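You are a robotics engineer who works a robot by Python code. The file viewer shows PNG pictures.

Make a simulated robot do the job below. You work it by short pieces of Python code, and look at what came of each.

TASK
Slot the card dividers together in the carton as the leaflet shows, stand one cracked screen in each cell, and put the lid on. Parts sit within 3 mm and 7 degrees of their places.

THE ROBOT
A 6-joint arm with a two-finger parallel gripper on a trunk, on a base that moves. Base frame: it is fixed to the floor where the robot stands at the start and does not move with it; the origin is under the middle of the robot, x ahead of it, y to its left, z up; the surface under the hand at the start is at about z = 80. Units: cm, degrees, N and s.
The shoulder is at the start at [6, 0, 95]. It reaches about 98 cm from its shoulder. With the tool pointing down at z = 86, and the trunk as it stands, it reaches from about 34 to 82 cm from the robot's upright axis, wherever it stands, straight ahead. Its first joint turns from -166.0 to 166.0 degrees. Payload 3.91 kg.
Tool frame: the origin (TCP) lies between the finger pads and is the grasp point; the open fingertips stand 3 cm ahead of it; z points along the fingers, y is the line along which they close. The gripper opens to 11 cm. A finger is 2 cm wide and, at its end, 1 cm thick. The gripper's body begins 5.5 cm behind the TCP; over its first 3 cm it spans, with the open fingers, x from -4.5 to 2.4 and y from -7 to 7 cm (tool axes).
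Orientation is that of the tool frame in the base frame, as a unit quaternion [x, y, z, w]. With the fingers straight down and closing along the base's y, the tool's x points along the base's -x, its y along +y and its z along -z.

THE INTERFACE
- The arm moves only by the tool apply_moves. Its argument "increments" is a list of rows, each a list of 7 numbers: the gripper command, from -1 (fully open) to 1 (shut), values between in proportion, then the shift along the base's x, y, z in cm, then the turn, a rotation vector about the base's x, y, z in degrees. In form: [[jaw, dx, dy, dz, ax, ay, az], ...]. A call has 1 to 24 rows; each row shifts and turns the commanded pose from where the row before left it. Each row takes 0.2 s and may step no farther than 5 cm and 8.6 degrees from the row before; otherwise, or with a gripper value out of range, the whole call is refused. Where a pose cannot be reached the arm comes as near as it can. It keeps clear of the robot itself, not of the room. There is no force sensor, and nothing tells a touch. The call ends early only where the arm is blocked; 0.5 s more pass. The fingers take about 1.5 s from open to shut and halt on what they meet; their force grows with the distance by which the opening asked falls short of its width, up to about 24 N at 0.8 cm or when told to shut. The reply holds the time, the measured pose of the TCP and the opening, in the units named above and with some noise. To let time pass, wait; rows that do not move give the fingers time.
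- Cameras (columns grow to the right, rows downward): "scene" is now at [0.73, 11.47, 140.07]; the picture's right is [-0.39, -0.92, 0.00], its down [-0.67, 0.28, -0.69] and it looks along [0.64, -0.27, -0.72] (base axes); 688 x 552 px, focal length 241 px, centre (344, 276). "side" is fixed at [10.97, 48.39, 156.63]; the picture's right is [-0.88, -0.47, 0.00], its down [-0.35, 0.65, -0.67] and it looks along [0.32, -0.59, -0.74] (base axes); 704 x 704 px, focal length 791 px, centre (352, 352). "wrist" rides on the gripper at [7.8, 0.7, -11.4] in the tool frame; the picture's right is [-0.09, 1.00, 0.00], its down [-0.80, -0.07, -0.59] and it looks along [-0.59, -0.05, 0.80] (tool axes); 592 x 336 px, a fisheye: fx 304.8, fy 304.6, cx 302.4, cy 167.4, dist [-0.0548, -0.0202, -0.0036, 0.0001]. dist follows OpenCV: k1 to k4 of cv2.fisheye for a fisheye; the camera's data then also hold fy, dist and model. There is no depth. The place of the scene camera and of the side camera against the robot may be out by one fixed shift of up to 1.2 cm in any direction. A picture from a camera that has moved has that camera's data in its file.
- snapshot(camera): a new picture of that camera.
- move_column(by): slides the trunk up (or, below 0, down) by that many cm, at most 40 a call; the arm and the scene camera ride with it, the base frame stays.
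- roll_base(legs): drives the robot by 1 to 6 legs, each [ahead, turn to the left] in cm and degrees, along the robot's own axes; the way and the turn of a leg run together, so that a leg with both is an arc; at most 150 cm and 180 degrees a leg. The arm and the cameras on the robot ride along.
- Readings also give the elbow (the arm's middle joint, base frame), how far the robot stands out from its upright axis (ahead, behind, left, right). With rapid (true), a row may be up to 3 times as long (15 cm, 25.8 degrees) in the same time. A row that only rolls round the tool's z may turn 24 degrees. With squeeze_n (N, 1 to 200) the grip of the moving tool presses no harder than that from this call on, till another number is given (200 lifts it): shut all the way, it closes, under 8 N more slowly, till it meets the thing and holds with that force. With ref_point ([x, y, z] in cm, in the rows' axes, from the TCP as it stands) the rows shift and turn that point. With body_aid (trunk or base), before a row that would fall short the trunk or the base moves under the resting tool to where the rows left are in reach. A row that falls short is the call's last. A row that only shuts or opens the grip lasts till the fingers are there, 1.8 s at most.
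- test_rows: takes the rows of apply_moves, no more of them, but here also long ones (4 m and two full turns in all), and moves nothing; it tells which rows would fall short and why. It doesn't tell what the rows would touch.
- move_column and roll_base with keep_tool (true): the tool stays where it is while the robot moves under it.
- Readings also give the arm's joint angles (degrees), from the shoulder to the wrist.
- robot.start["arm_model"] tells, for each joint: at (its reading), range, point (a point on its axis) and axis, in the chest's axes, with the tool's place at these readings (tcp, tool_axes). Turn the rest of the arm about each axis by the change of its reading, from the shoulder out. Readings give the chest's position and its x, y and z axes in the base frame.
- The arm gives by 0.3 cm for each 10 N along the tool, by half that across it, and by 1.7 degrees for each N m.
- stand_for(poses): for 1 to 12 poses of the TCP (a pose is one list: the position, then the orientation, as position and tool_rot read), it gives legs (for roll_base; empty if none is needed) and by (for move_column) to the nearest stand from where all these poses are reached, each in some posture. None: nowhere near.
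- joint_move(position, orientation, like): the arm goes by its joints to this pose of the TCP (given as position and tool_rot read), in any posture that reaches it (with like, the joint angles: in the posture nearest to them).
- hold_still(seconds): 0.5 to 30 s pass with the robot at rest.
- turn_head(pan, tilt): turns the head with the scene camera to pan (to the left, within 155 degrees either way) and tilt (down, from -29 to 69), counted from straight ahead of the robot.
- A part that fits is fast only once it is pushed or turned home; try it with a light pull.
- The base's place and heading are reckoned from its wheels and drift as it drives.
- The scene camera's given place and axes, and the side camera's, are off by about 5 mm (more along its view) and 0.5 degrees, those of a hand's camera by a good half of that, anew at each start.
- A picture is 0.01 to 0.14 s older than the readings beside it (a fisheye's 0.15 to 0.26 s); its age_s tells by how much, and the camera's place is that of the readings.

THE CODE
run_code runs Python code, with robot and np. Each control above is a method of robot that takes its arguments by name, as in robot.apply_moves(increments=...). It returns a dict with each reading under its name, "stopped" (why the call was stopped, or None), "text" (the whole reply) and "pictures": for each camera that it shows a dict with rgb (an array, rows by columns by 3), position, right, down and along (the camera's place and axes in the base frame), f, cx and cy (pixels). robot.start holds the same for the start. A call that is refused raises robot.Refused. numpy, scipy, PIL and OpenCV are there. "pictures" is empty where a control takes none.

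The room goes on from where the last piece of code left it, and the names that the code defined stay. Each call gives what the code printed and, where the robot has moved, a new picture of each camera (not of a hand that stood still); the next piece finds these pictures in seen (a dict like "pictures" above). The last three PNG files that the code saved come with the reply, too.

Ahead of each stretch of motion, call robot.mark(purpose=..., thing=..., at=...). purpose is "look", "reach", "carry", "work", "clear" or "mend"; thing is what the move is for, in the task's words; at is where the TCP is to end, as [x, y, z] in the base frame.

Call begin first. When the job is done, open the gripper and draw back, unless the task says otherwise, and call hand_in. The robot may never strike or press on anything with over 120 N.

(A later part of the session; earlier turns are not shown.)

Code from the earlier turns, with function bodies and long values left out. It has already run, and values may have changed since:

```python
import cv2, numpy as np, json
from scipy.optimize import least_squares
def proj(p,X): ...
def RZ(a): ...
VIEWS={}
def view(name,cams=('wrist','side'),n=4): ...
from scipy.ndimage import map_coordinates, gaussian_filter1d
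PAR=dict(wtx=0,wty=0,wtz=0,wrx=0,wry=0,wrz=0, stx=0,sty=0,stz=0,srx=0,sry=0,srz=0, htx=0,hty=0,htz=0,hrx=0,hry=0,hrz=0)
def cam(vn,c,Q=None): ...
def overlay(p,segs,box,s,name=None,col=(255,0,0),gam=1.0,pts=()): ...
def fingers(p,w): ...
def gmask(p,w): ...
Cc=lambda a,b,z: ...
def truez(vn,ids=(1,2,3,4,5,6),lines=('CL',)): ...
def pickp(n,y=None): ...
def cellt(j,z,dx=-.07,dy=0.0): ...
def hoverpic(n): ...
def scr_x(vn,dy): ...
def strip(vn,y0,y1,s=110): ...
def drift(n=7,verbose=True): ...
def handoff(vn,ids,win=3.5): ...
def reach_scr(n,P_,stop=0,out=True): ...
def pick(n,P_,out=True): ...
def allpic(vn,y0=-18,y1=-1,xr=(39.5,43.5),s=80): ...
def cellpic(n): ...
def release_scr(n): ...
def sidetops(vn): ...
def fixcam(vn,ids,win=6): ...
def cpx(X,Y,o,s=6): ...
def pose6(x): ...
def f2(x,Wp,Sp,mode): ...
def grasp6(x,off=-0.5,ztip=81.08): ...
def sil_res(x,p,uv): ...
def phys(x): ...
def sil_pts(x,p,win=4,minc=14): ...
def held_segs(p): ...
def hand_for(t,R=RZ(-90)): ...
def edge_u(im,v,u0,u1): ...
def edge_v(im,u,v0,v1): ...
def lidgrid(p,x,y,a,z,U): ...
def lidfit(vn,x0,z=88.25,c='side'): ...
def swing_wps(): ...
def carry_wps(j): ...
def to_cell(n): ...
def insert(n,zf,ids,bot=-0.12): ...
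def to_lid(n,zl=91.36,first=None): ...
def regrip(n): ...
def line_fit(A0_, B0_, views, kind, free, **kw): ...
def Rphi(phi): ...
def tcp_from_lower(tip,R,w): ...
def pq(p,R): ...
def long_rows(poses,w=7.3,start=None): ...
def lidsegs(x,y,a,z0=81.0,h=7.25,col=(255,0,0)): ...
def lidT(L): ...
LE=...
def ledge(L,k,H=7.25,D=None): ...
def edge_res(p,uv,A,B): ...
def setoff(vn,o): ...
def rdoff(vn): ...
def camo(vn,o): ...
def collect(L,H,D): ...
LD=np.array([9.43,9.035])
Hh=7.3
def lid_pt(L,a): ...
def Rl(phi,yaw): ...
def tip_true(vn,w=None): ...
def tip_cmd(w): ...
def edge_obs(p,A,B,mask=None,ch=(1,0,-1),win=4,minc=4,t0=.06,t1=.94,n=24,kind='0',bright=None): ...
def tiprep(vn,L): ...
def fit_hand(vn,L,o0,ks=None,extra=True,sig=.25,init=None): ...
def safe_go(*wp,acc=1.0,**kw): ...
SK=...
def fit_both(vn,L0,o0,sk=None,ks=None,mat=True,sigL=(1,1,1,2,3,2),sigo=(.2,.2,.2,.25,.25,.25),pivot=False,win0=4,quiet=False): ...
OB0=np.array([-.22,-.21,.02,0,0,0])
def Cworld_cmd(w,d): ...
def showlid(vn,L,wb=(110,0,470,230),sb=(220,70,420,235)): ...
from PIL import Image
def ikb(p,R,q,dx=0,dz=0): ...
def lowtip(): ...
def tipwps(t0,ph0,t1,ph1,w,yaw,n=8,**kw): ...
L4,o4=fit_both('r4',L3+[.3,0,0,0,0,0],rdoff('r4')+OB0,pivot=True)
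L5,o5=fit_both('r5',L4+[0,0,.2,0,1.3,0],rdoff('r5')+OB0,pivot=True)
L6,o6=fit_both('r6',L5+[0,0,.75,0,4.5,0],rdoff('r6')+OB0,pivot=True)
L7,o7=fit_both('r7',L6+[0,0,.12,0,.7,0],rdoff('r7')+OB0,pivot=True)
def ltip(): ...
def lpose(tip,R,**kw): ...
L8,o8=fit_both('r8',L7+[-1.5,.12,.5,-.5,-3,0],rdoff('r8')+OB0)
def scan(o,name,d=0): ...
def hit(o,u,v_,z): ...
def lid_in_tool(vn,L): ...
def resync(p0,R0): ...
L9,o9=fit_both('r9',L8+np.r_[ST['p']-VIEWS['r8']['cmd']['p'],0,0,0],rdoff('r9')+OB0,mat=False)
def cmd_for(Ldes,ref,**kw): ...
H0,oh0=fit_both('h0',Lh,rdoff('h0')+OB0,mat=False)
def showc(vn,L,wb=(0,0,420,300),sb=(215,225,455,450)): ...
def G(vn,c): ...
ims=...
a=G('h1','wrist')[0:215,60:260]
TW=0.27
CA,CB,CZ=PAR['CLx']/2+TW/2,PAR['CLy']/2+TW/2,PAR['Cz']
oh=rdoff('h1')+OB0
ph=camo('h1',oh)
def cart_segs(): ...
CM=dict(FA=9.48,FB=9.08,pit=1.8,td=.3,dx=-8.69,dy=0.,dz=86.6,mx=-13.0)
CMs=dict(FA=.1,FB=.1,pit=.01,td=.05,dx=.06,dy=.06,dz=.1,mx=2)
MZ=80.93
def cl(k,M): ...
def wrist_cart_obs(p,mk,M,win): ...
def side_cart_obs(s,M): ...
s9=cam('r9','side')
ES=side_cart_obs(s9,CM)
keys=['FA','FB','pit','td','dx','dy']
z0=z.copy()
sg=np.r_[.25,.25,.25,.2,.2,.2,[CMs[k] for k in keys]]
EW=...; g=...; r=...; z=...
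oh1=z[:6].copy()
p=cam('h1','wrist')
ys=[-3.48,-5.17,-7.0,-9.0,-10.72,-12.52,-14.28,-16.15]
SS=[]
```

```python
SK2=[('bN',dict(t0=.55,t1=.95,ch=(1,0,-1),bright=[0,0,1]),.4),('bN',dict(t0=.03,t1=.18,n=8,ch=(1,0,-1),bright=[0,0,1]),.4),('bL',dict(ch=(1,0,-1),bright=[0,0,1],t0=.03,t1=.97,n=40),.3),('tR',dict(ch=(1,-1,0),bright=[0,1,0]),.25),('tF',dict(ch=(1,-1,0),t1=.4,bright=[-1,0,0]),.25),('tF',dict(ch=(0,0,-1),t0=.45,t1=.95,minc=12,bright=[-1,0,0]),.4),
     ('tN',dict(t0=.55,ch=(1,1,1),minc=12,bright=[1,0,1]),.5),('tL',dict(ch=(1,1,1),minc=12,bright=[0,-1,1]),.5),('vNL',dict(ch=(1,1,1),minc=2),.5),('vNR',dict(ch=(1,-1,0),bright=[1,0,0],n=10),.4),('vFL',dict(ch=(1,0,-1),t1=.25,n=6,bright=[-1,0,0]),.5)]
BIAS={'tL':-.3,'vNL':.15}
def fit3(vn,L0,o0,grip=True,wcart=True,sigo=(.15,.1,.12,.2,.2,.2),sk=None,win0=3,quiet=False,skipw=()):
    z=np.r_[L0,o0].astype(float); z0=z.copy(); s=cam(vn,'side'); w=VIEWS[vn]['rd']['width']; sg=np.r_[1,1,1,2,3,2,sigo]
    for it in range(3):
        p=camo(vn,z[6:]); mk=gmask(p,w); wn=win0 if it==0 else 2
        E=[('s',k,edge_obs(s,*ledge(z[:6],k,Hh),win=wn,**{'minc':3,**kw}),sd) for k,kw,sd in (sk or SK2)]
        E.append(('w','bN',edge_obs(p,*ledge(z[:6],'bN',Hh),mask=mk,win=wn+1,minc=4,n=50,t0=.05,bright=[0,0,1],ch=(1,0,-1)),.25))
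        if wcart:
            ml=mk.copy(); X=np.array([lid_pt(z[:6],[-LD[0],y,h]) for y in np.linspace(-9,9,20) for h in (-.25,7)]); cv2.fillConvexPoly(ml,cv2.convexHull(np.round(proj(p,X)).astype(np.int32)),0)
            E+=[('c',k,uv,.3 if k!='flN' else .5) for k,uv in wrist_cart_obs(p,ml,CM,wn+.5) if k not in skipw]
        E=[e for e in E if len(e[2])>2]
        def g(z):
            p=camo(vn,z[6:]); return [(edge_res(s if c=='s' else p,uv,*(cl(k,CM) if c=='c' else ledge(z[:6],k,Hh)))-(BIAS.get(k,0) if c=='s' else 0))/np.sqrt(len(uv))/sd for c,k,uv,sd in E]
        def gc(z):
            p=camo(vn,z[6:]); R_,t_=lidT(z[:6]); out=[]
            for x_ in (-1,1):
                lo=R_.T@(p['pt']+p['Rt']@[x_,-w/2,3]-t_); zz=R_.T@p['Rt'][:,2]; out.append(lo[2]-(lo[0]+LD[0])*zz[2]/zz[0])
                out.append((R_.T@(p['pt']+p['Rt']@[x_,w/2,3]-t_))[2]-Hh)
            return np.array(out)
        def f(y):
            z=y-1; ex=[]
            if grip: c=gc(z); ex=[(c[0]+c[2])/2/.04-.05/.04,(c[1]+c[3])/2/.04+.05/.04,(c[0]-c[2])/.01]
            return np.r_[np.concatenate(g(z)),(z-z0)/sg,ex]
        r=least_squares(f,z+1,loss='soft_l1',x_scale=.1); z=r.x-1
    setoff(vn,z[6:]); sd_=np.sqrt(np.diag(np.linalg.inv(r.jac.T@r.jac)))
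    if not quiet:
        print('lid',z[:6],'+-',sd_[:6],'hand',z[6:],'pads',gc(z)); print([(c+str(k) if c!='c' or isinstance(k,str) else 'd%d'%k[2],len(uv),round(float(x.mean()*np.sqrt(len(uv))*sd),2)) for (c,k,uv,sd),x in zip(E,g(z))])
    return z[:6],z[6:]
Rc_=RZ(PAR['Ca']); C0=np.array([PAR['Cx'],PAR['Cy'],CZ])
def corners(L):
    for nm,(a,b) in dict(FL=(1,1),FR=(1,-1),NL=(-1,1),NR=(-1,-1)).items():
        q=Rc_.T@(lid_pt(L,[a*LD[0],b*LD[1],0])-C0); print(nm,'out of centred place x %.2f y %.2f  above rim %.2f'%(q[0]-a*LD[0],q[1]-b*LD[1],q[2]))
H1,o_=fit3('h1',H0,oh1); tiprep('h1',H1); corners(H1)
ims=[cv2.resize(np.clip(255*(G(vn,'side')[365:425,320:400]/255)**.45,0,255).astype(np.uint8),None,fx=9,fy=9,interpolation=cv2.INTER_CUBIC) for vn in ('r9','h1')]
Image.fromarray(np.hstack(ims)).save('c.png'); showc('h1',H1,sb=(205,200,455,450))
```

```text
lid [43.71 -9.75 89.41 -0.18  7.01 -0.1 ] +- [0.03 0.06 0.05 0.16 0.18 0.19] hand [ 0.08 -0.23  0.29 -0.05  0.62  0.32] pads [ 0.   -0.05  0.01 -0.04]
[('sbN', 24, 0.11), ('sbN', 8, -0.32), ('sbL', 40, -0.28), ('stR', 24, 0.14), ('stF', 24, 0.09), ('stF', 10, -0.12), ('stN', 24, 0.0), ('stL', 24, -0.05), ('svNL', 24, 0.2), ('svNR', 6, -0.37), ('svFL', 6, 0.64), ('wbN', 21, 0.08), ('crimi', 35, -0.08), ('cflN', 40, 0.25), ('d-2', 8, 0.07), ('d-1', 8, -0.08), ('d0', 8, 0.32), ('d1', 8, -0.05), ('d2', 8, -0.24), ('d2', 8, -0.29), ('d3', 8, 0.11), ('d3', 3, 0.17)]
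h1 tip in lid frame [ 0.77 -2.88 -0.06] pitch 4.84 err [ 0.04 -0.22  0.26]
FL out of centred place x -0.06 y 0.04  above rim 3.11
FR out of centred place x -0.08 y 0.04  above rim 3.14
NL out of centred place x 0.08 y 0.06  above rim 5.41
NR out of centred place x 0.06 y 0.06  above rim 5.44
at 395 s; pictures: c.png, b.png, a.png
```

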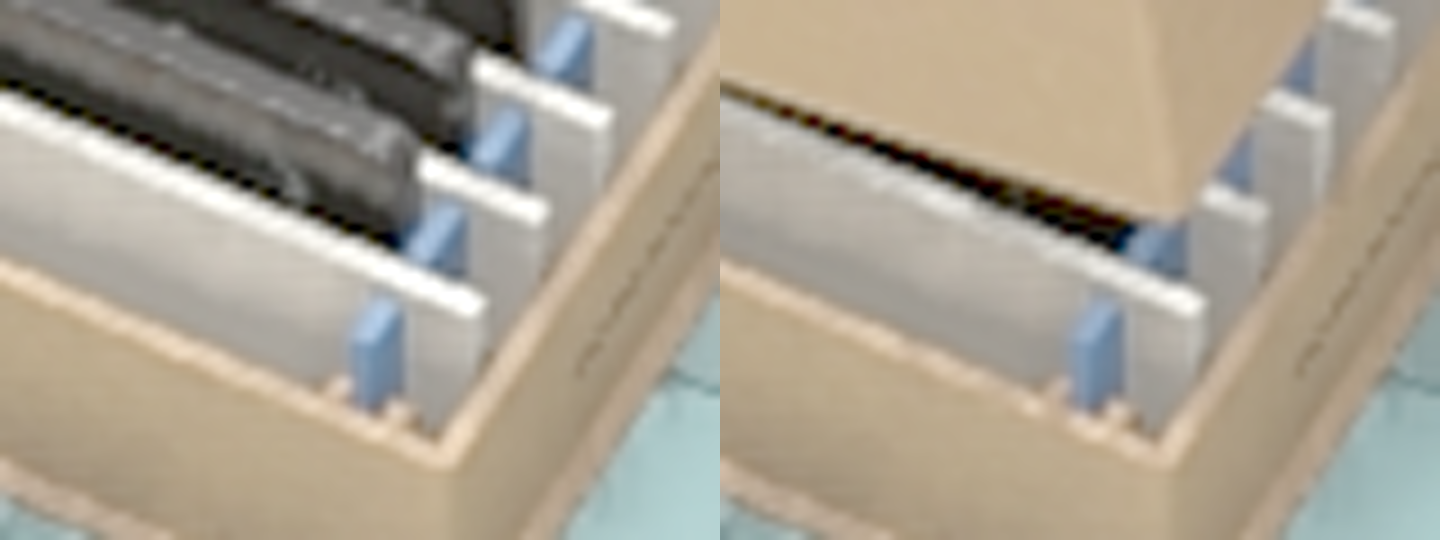

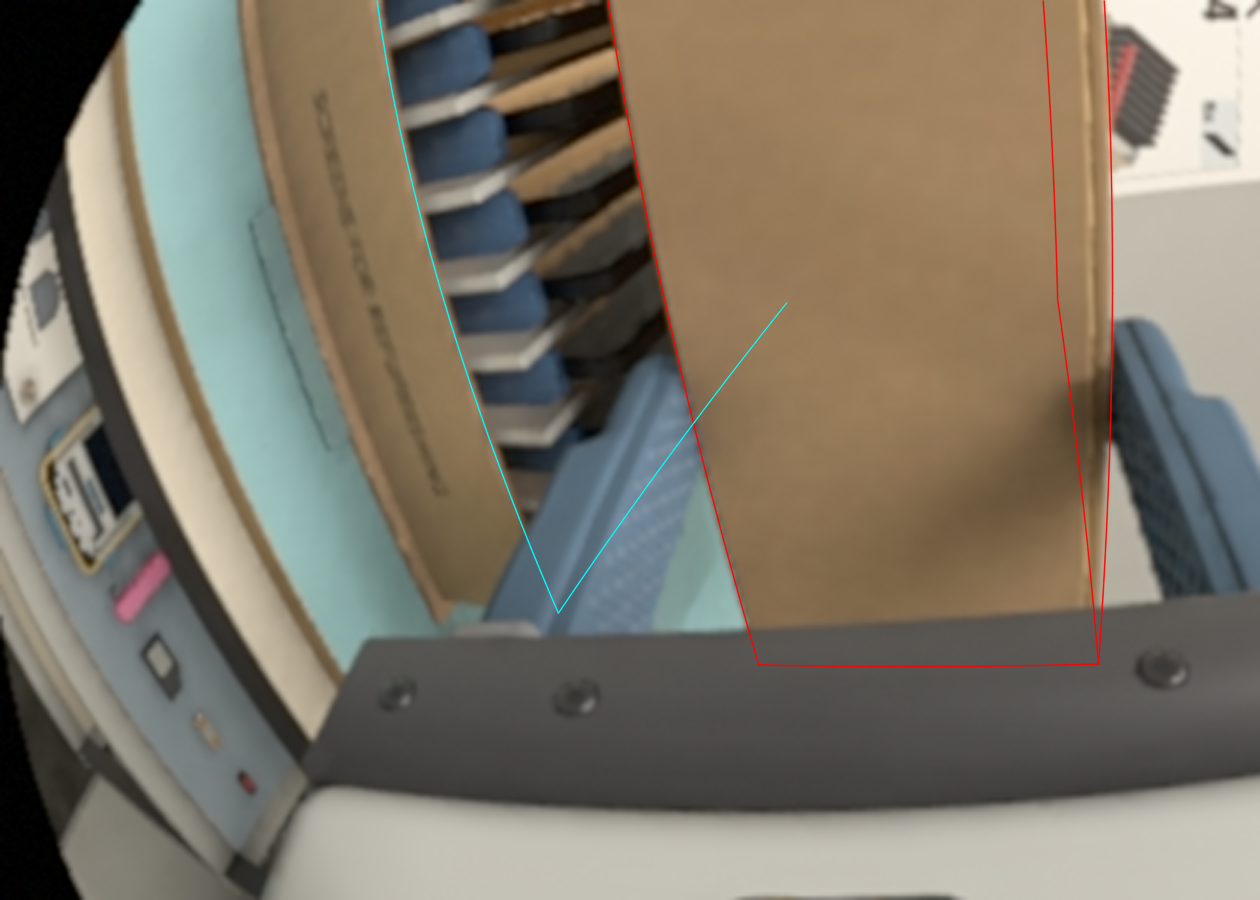

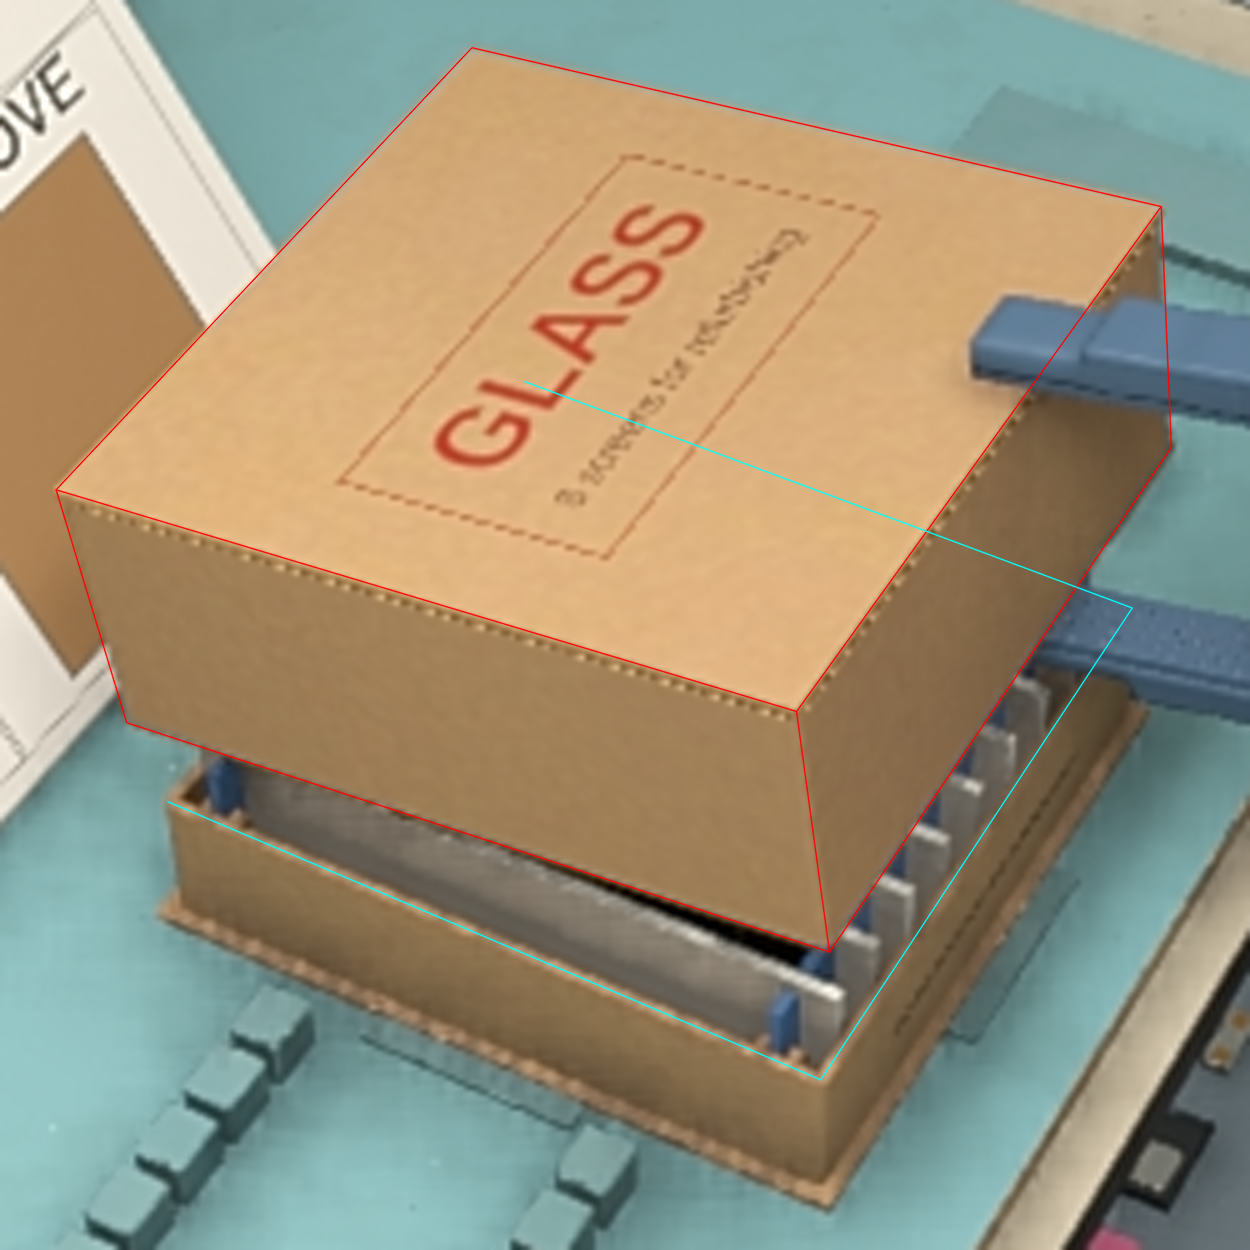

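```python
def Lfar(dx,dy,h,pitch,roll,dyn=None):
    dyn=dy if dyn is None else dyn
    L=np.array([0,0,0,PAR['Ca']+np.degrees((dy-dyn)/(2*LD[0])),pitch,roll],float)
    L[:3]=C0+Rc_@[LD[0]+dx,dy,h]-lidT(L)[0]@[LD[0],0,0]; return L
REF=(H1.copy(),dict(VIEWS['h1']['cmd']))
La=Lfar(.17,.13,.5,9.3,-1.2,.05); corners(La)
w1=cmd_for(La,REF,v=.6,om=1); robot.mark(purpose='carry',thing='lid',at=w1['p'].round(1).tolist())
safe_go(w1,acc=.3)
view('h2',n=6); H2,oh2=fit3('h2',La,rdoff('h2')+(o_-rdoff('h1'))); tiprep('h2',H2); corners(H2); showc('h2',H2,sb=(205,215,455,450))
```

```text
FL out of centred place x 0.10 y 0.13  above rim 0.31
FR out of centred place x 0.24 y 0.13  above rim 0.69
NL out of centred place x 0.35 y 0.05  above rim 3.36
NR out of centred place x 0.49 y 0.05  above rim 3.73
t 395.9 pos [33.44, -12.45, 92.95] err [ 0.08 -0.11  0.39] rot err [0.09 0.44 0.09] w 7.34 q [20.5, 33.8, 0.0, 135.5, 157.8, 66.0, -86.7] chz 102.44  
lid [44.03 -9.8  87.11  0.04  9.22 -1.13] +- [0.03 0.05 0.05 0.17 0.18 0.2 ] hand [ 0.12 -0.28  0.22 -0.06  0.57  0.21] pads [ 0.   -0.05  0.01 -0.05]
[('sbN', 24, 0.1), ('sbN', 8, -0.22), ('sbL', 40, -0.16), ('stR', 24, 0.09), ('stF', 24, 0.04), ('stF', 6, 0.03), ('stN', 24, -0.04), ('stL', 24, -0.21), ('svNL', 23, 0.27), ('svNR', 6, -0.23), ('svFL', 6, 0.44), ('wbN', 21, 0.08), ('crimi', 30, -0.09), ('cflN', 37, 0.55), ('d-1', 8, 0.1), ('d0', 8, 0.18), ('d1', 8, 0.15), ('d2', 8, -0.09), ('d2', 8, -0.4)]
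h2 tip in lid frame [ 0.79 -2.86 -0.06] pitch 4.86 err [ 0.08 -0.28  0.2 ]
FL out of centred place x 0.14 y 0.02  above rim 0.29
FR out of centred place x 0.25 y 0.02  above rim 0.64
NL out of centred place x 0.39 y -0.03  above rim 3.31
NR out of centred place x 0.49 y -0.03  above rim 3.67
at 396 s; pictures: scene, wrist, side, b.png, a.png
```

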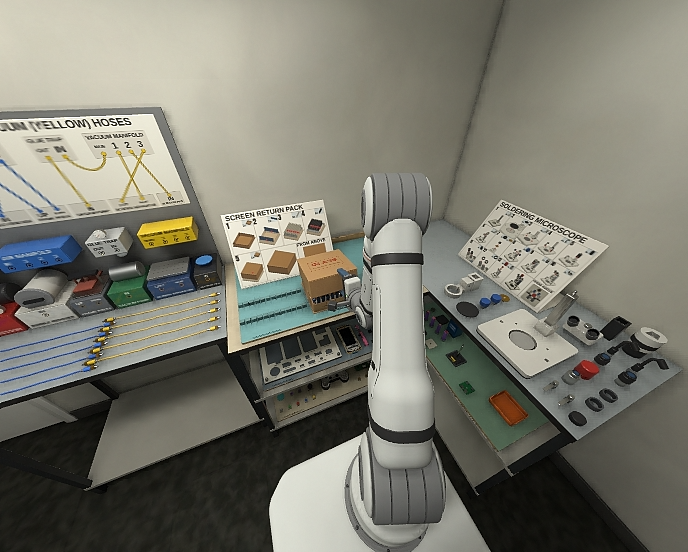

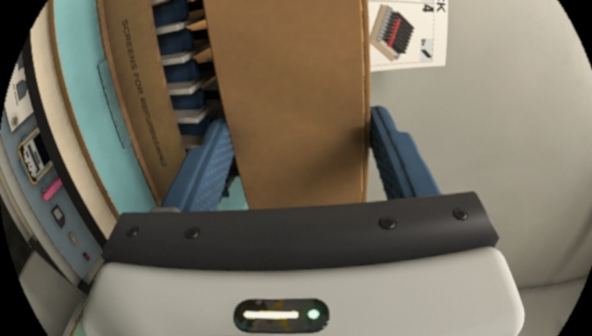

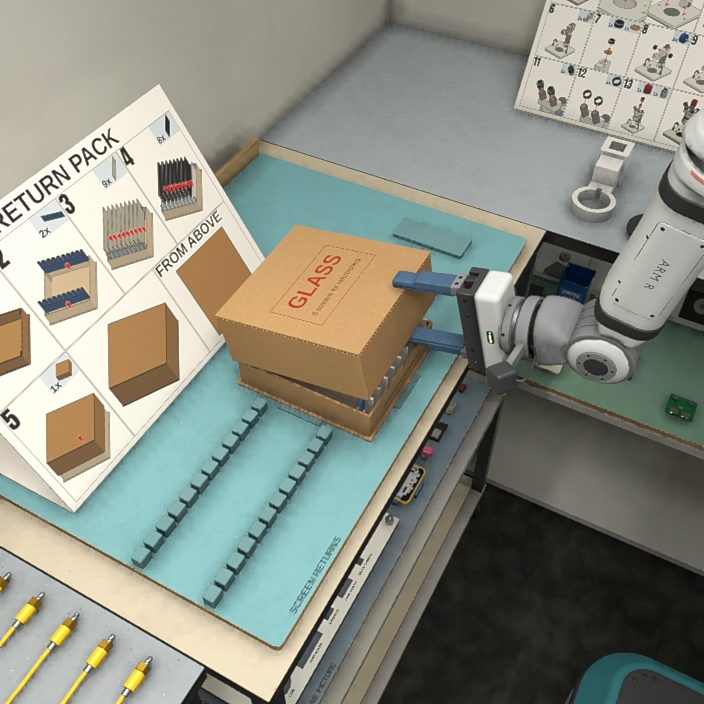

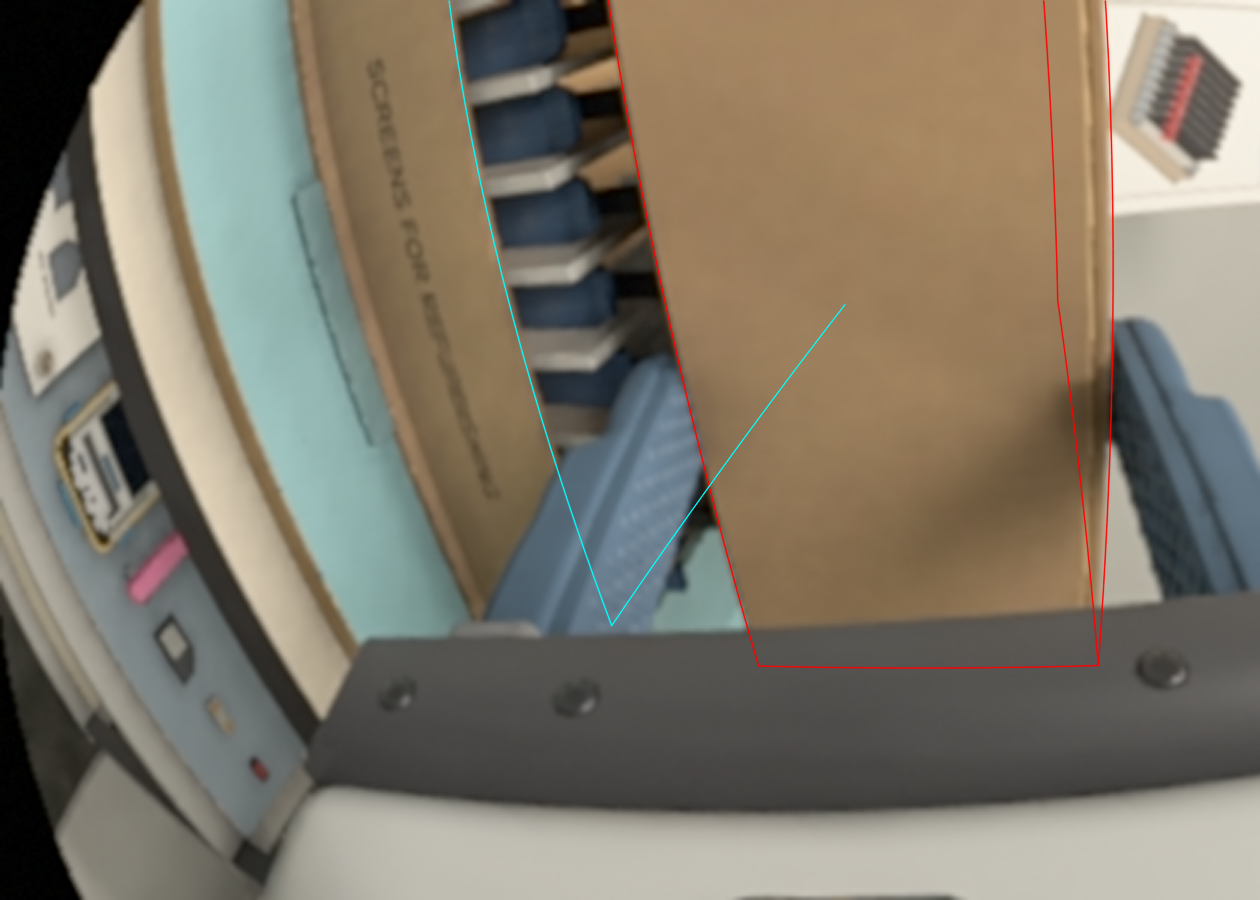

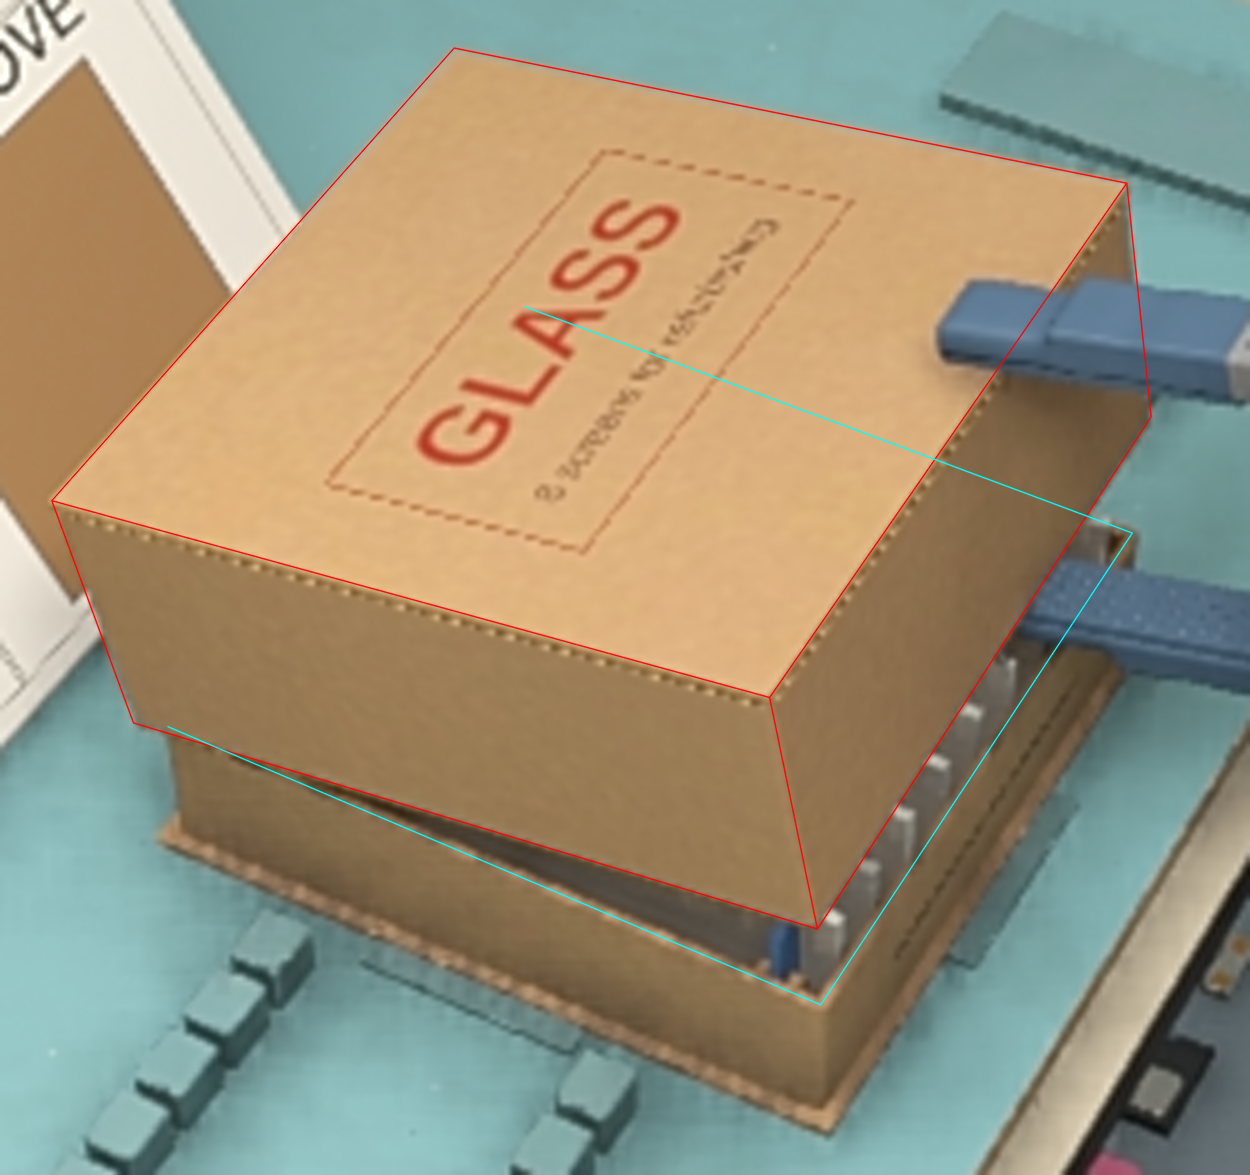

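```python
def fing_meas(vn,L):
    s=cam(vn,'side'); p=cam(vn,'wrist'); w=VIEWS[vn]['rd']['width']; T=lambda a: p['pt']+p['Rt']@np.array(a,float)
    A,B=T([-.7,w/2+1.1,3]),T([.7,w/2+1.1,3]); uv=edge_obs(s,A,B,ch=(1,0,-1),win=3,n=6,bright=p['Rt'][:,2])
    r=edge_res(s,uv,A,B).mean(); r2=edge_res(s,uv,A+.1*p['Rt'][:,2],B+.1*p['Rt'][:,2]).mean()
    A2,B2=T([1,w/2,2.3]),T([1,w/2,2.9]); uv2=edge_obs(s,A2,B2,ch=(1,0,-1),win=3,n=4,bright=p['Rt'][:,0])
    q=edge_res(s,uv2,A2,B2).mean(); q2=edge_res(s,uv2,A2+.1*p['Rt'][:,0],B2+.1*p['Rt'][:,0]).mean()
    print(vn,'tip end seen at %+.2f cm along the tool, side at %+.2f'%(.1*r/(r-r2),.1*q/(q-q2)), 'e',round(tiprep(vn,L)[0],2))
for vn,L in (('r4',L4),('r5',L5),('r6',L6),('r7',L7),('r8',L8),('r9',L9),('h1',H1),('h2',H2)): fing_meas(vn,L)
p=cam('h2','wrist'); overlay(cam('h2','side'),[tuple(ledge(H2,k,Hh)) for k in LE if k!='bR']+[x+((0,255,0),) for x in fingers(p,7.34)[:24]],(380,255,460,365),11,'a.png',gam=.8)
```

```text
r4 tip in lid frame [ 0.43 -2.56 -0.41] pitch 45.01 err [-0.52 -0.39  0.01]
r4 tip end seen at -0.46 cm along the tool, side at -0.74 e 0.43
r5 tip in lid frame [ 0.53 -2.68 -0.1 ] pitch 15.43 err [-0.21 -0.44 -0.08]
r5 tip end seen at -0.33 cm along the tool, side at -0.32 e 0.53
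r6 tip in lid frame [ 0.51 -2.59 -0.07] pitch 10.12 err [-0.28 -0.34 -0.14]
r6 tip end seen at -0.22 cm along the tool, side at -0.43 e 0.51
r7 tip in lid frame [ 0.6  -2.57 -0.03] pitch 9.18 err [-0.19 -0.44 -0.24]
r7 tip end seen at -0.13 cm along the tool, side at -0.51 e 0.6
r8 tip in lid frame [ 0.63 -2.71 -0.04] pitch 9.15 err [-0.31 -0.27  0.09]
r8 tip end seen at -0.15 cm along the tool, side at -0.29 e 0.63
r9 tip in lid frame [ 0.63 -2.75 -0.04] pitch 9.17 err [-0.14 -0.17  0.11]
r9 tip end seen at -0.14 cm along the tool, side at -0.32 e 0.63
h1 tip in lid frame [ 0.77 -2.88 -0.06] pitch 4.84 err [ 0.04 -0.22  0.26]
h1 tip end seen at -0.18 cm along the tool, side at -0.05 e 0.77
h2 tip in lid frame [ 0.79 -2.86 -0.06] pitch 4.86 err [ 0.08 -0.28  0.2 ]
h2 tip end seen at -0.21 cm along the tool, side at -0.04 e 0.79
at 396 s; pictures: a.png
```

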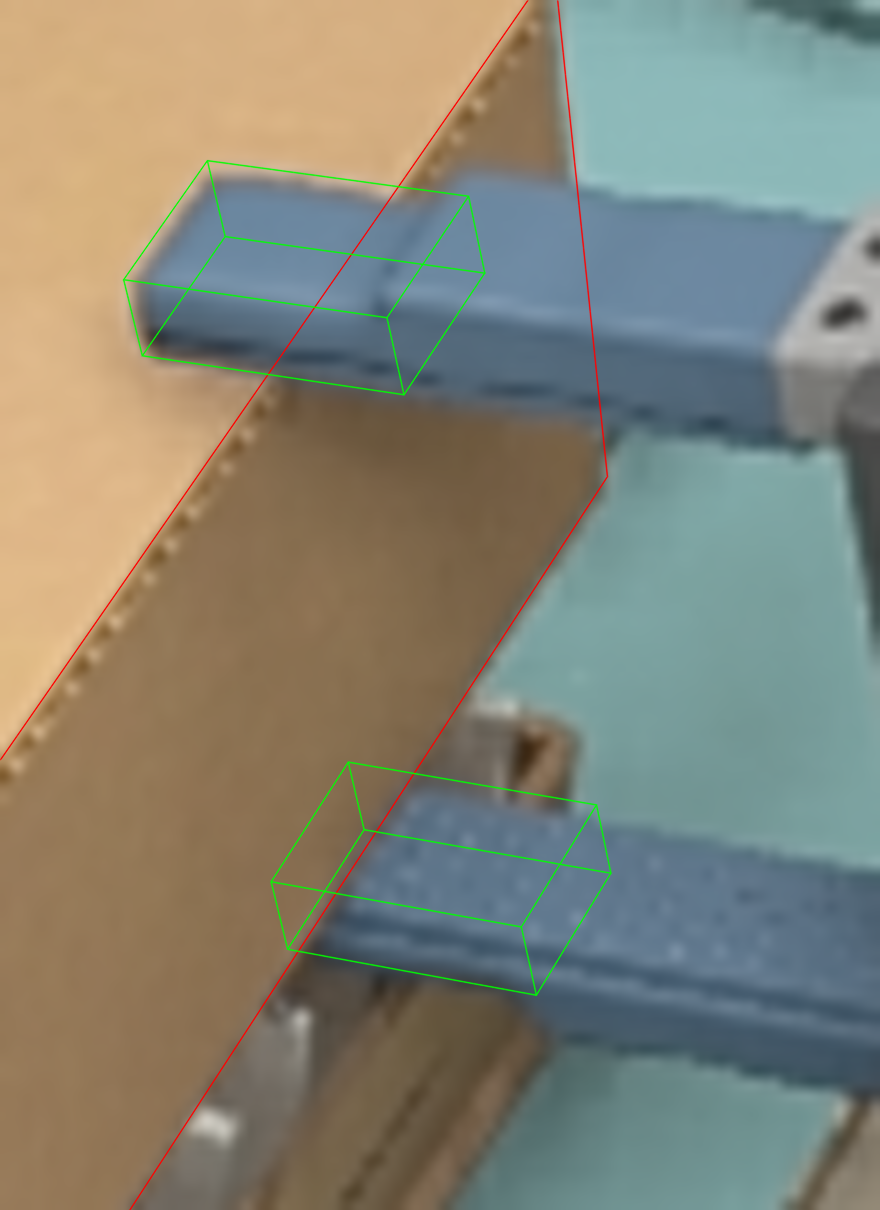

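```python
REF=(H2.copy(),dict(VIEWS['h2']['cmd']))
Lb=[Lfar(.19,.12,.02,9.3,-1.3,.0),Lfar(.1,-.05,-.08,9.3,-1.3,-.02),Lfar(.0,-.05,-.55,9.3,0,-.02)]
wp=[cmd_for(L,REF,v=.2,om=.5) for L in Lb]
robot.mark(purpose='carry',thing='lid',at=wp[-1]['p'].round(1).tolist())
safe_go(*wp,acc=.3)
def look3(vn,L0,prev,oprev,**kw):
    view(vn,n=6); H,o=fit3(vn,L0,oprev+0.5*(rdoff(vn)-rdoff(prev)),**kw); tiprep(vn,H); corners(H); showc(vn,H,sb=(205,215,455,450)); return H,o
H3,oh3=look3('h3',Lb[-1],'h2',oh2)
```

```text
t 397.5 pos [33.23, -12.48, 91.96] err [ 0.07 -0.08  0.44] rot err [-0.03  0.25  0.17] w 7.33 q [20.7, 35.4, 0.0, 135.5, 157.9, 67.7, -86.2] chz 102.44  
lid [43.86 -9.89 86.23 -0.04  9.1  -0.11] +- [0.03 0.05 0.05 0.17 0.18 0.2 ] hand [ 0.13 -0.26  0.34 -0.12  0.54  0.26] pads [ 0.03 -0.04  0.03 -0.03]
[('sbN', 24, 0.05), ('sbN', 8, -0.23), ('sbL', 37, -0.03), ('stR', 24, 0.03), ('stF', 24, 0.01), ('stF', 6, 0.03), ('stN', 24, 0.04), ('stL', 24, -0.18), ('svNL', 24, 0.23), ('svNR', 6, -0.47), ('svFL', 6, 0.42), ('wbN', 22, -0.01), ('crimi', 27, -0.21), ('cflN', 35, 0.59), ('d-1', 4, 0.23), ('d0', 8, -0.34), ('d1', 8, 0.15), ('d2', 8, -0.08), ('d2', 8, 0.07)]
h3 tip in lid frame [ 0.76 -2.75 -0.04] pitch 5.03 err [ 0.09 -0.26  0.32]
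FL out of centred place x 0.02 y -0.08  above rim -0.41
FR out of centred place x 0.04 y -0.08  above rim -0.38
NL out of centred place x 0.25 y -0.10  above rim 2.58
NR out of centred place x 0.28 y -0.10  above rim 2.61
at 397 s; pictures: scene, wrist, side, b.png, a.png
```

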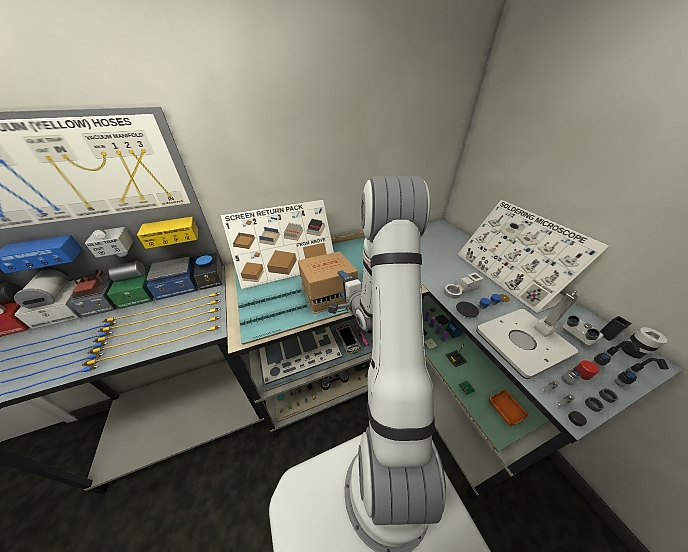

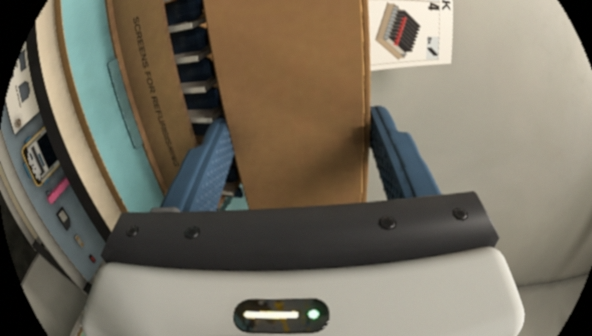

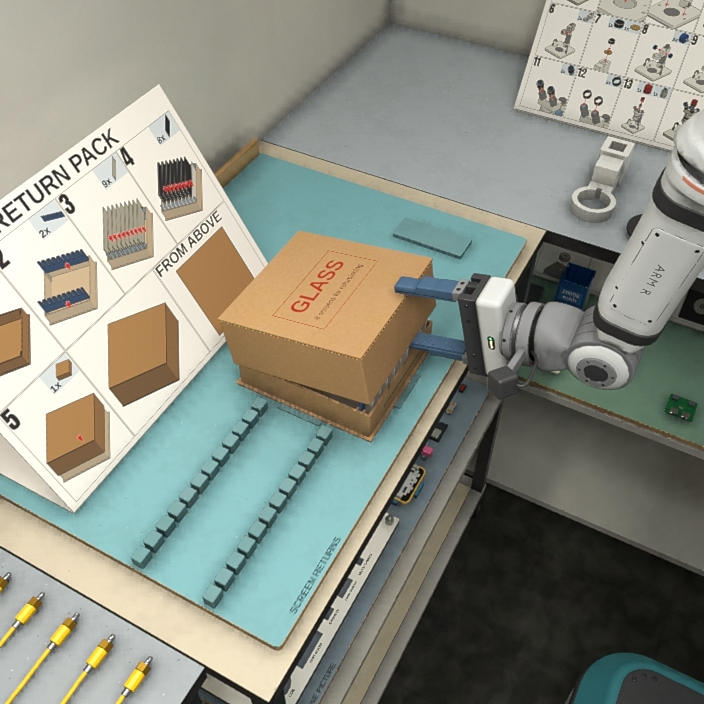

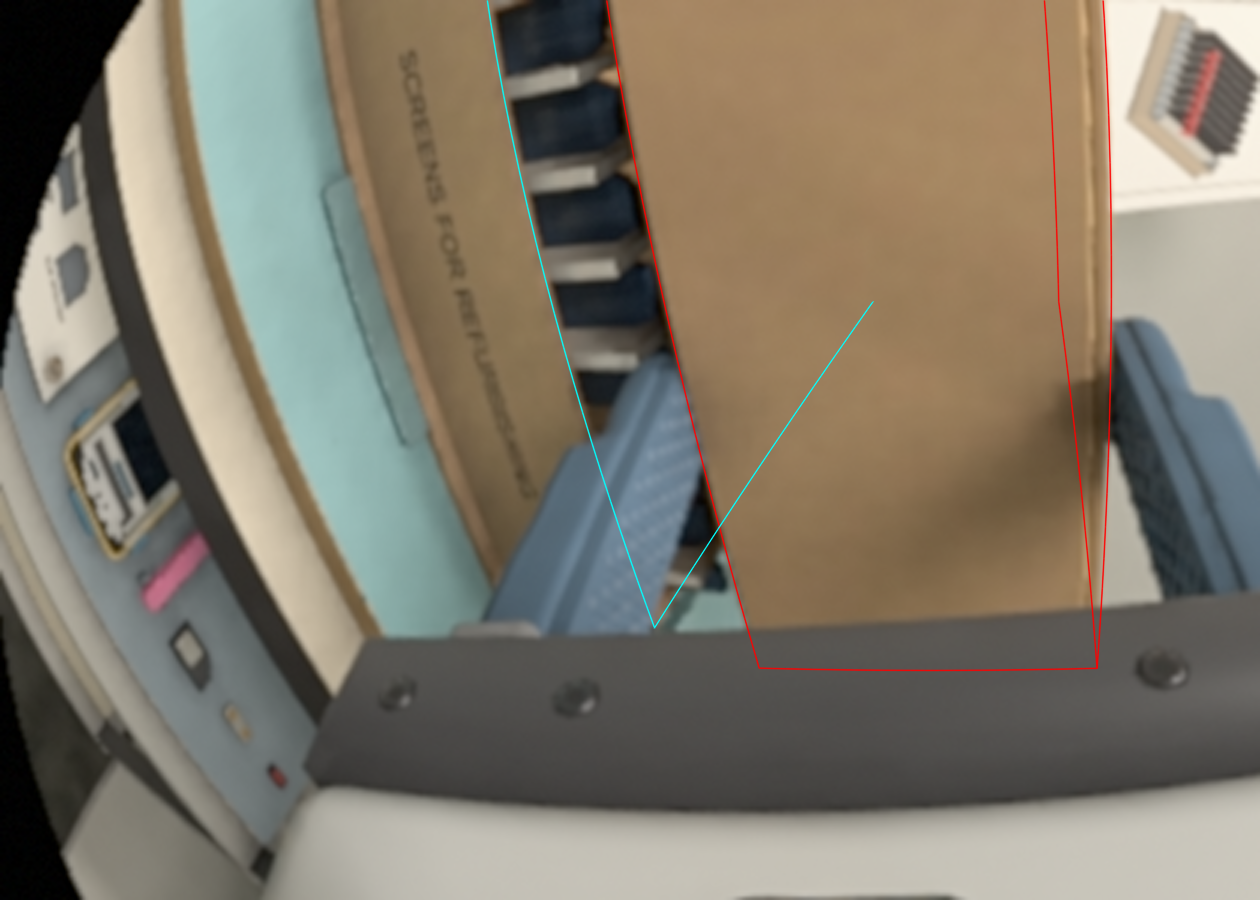

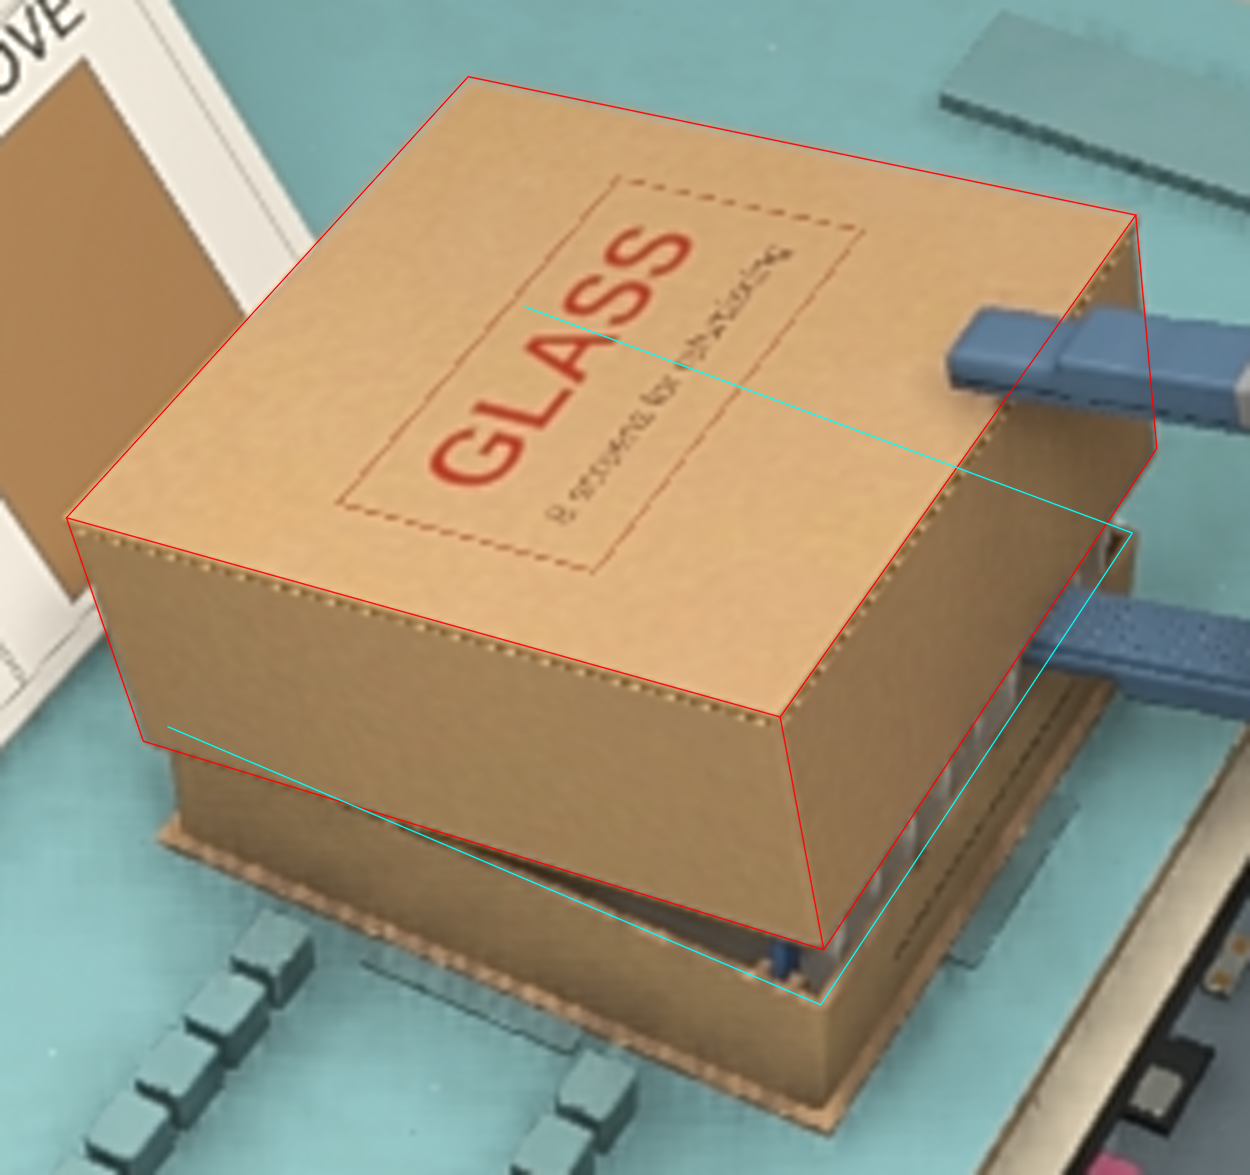

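```python
REF=(H3.copy(),dict(VIEWS['h3']['cmd']))
Lc=Lfar(-.28,-.02,-.75,10.1,0,-.02)
w1=cmd_for(Lc,REF,v=.2,om=.5); robot.mark(purpose='work',thing='lid',at=w1['p'].round(1).tolist())
safe_go(w1,acc=.3)
H4,oh4=look3('h4',Lfar(-.1,-.02,-.7,10.1,0,-.02),'h3',oh3)
def bn_pos(vn):
    p=cam(vn,'wrist'); g=VIEWS[vn]['wrist']['rgb'].astype(np.float32)@np.array([1,0,-1.],np.float32); out=[]
    for r0,r1,c0,c1 in ((135,150,222,242),(165,205,230,256)):
        xs=[]
        for r in range(r0,r1):
            d=gaussian_filter1d(g[r,c0:c1],1,order=1); i=int(np.argmax(d[1:-1]))+1; xs.append(c0+i+.5*(d[i-1]-d[i+1])/(d[i-1]-2*d[i]+d[i+1]))
        out.append(round(float(np.mean(xs)),2))
    return out,VIEWS[vn]['rd']['width']
for vn in ('r7','r8','r9','h1','h2','h3','h4'): print(vn,bn_pos(vn))
```

```text
t 398.6 pos [33.19, -12.29, 92.07] err [0.23 0.03 0.56] rot err [-0.02 -0.28  0.25] w 7.33 q [20.6, 34.9, 0.0, 135.7, 158.2, 66.9, -86.3] chz 102.43  
lid [43.72 -9.79 86.18 -0.18  9.8  -0.03] +- [0.03 0.05 0.05 0.17 0.18 0.19] hand [ 0.2  -0.24  0.45 -0.16  0.3   0.31] pads [ 0.04 -0.02  0.05 -0.01]
[('sbN', 24, 0.08), ('sbN', 8, -0.05), ('sbL', 38, 0.04), ('stR', 24, 0.02), ('stF', 24, 0.0), ('stF', 6, -0.04), ('stN', 24, -0.0), ('stL', 24, -0.32), ('svNL', 24, 0.28), ('svNR', 6, -0.54), ('svFL', 6, 0.45), ('wbN', 23, -0.04), ('crimi', 27, -0.09), ('cflN', 35, 0.14), ('d-1', 4, 0.28), ('d0', 8, -0.59), ('d1', 8, 0.01), ('d2', 8, 0.03), ('d2', 8, 0.16)]
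h4 tip in lid frame [ 0.71 -2.77 -0.02] pitch 5.09 err [ 0.18 -0.24  0.44]
FL out of centred place x -0.12 y 0.00  above rim -0.56
FR out of centred place x -0.14 y 0.00  above rim -0.55
NL out of centred place x 0.16 y 0.02  above rim 2.65
NR out of centred place x 0.14 y 0.02  above rim 2.66
r7 ([230.16, 241.06], 7.4)
r8 ([230.22, 241.09], 7.4)
r9 ([230.24, 241.18], 7.4)
h1 ([231.27, 242.19], 7.34)
h2 ([231.28, 241.98], 7.34)
h3 ([231.29, 241.86], 7.33)
h4 ([231.32, 241.7], 7.33)
at 399 s; pictures: scene, wrist, side, b.png, a.png
```

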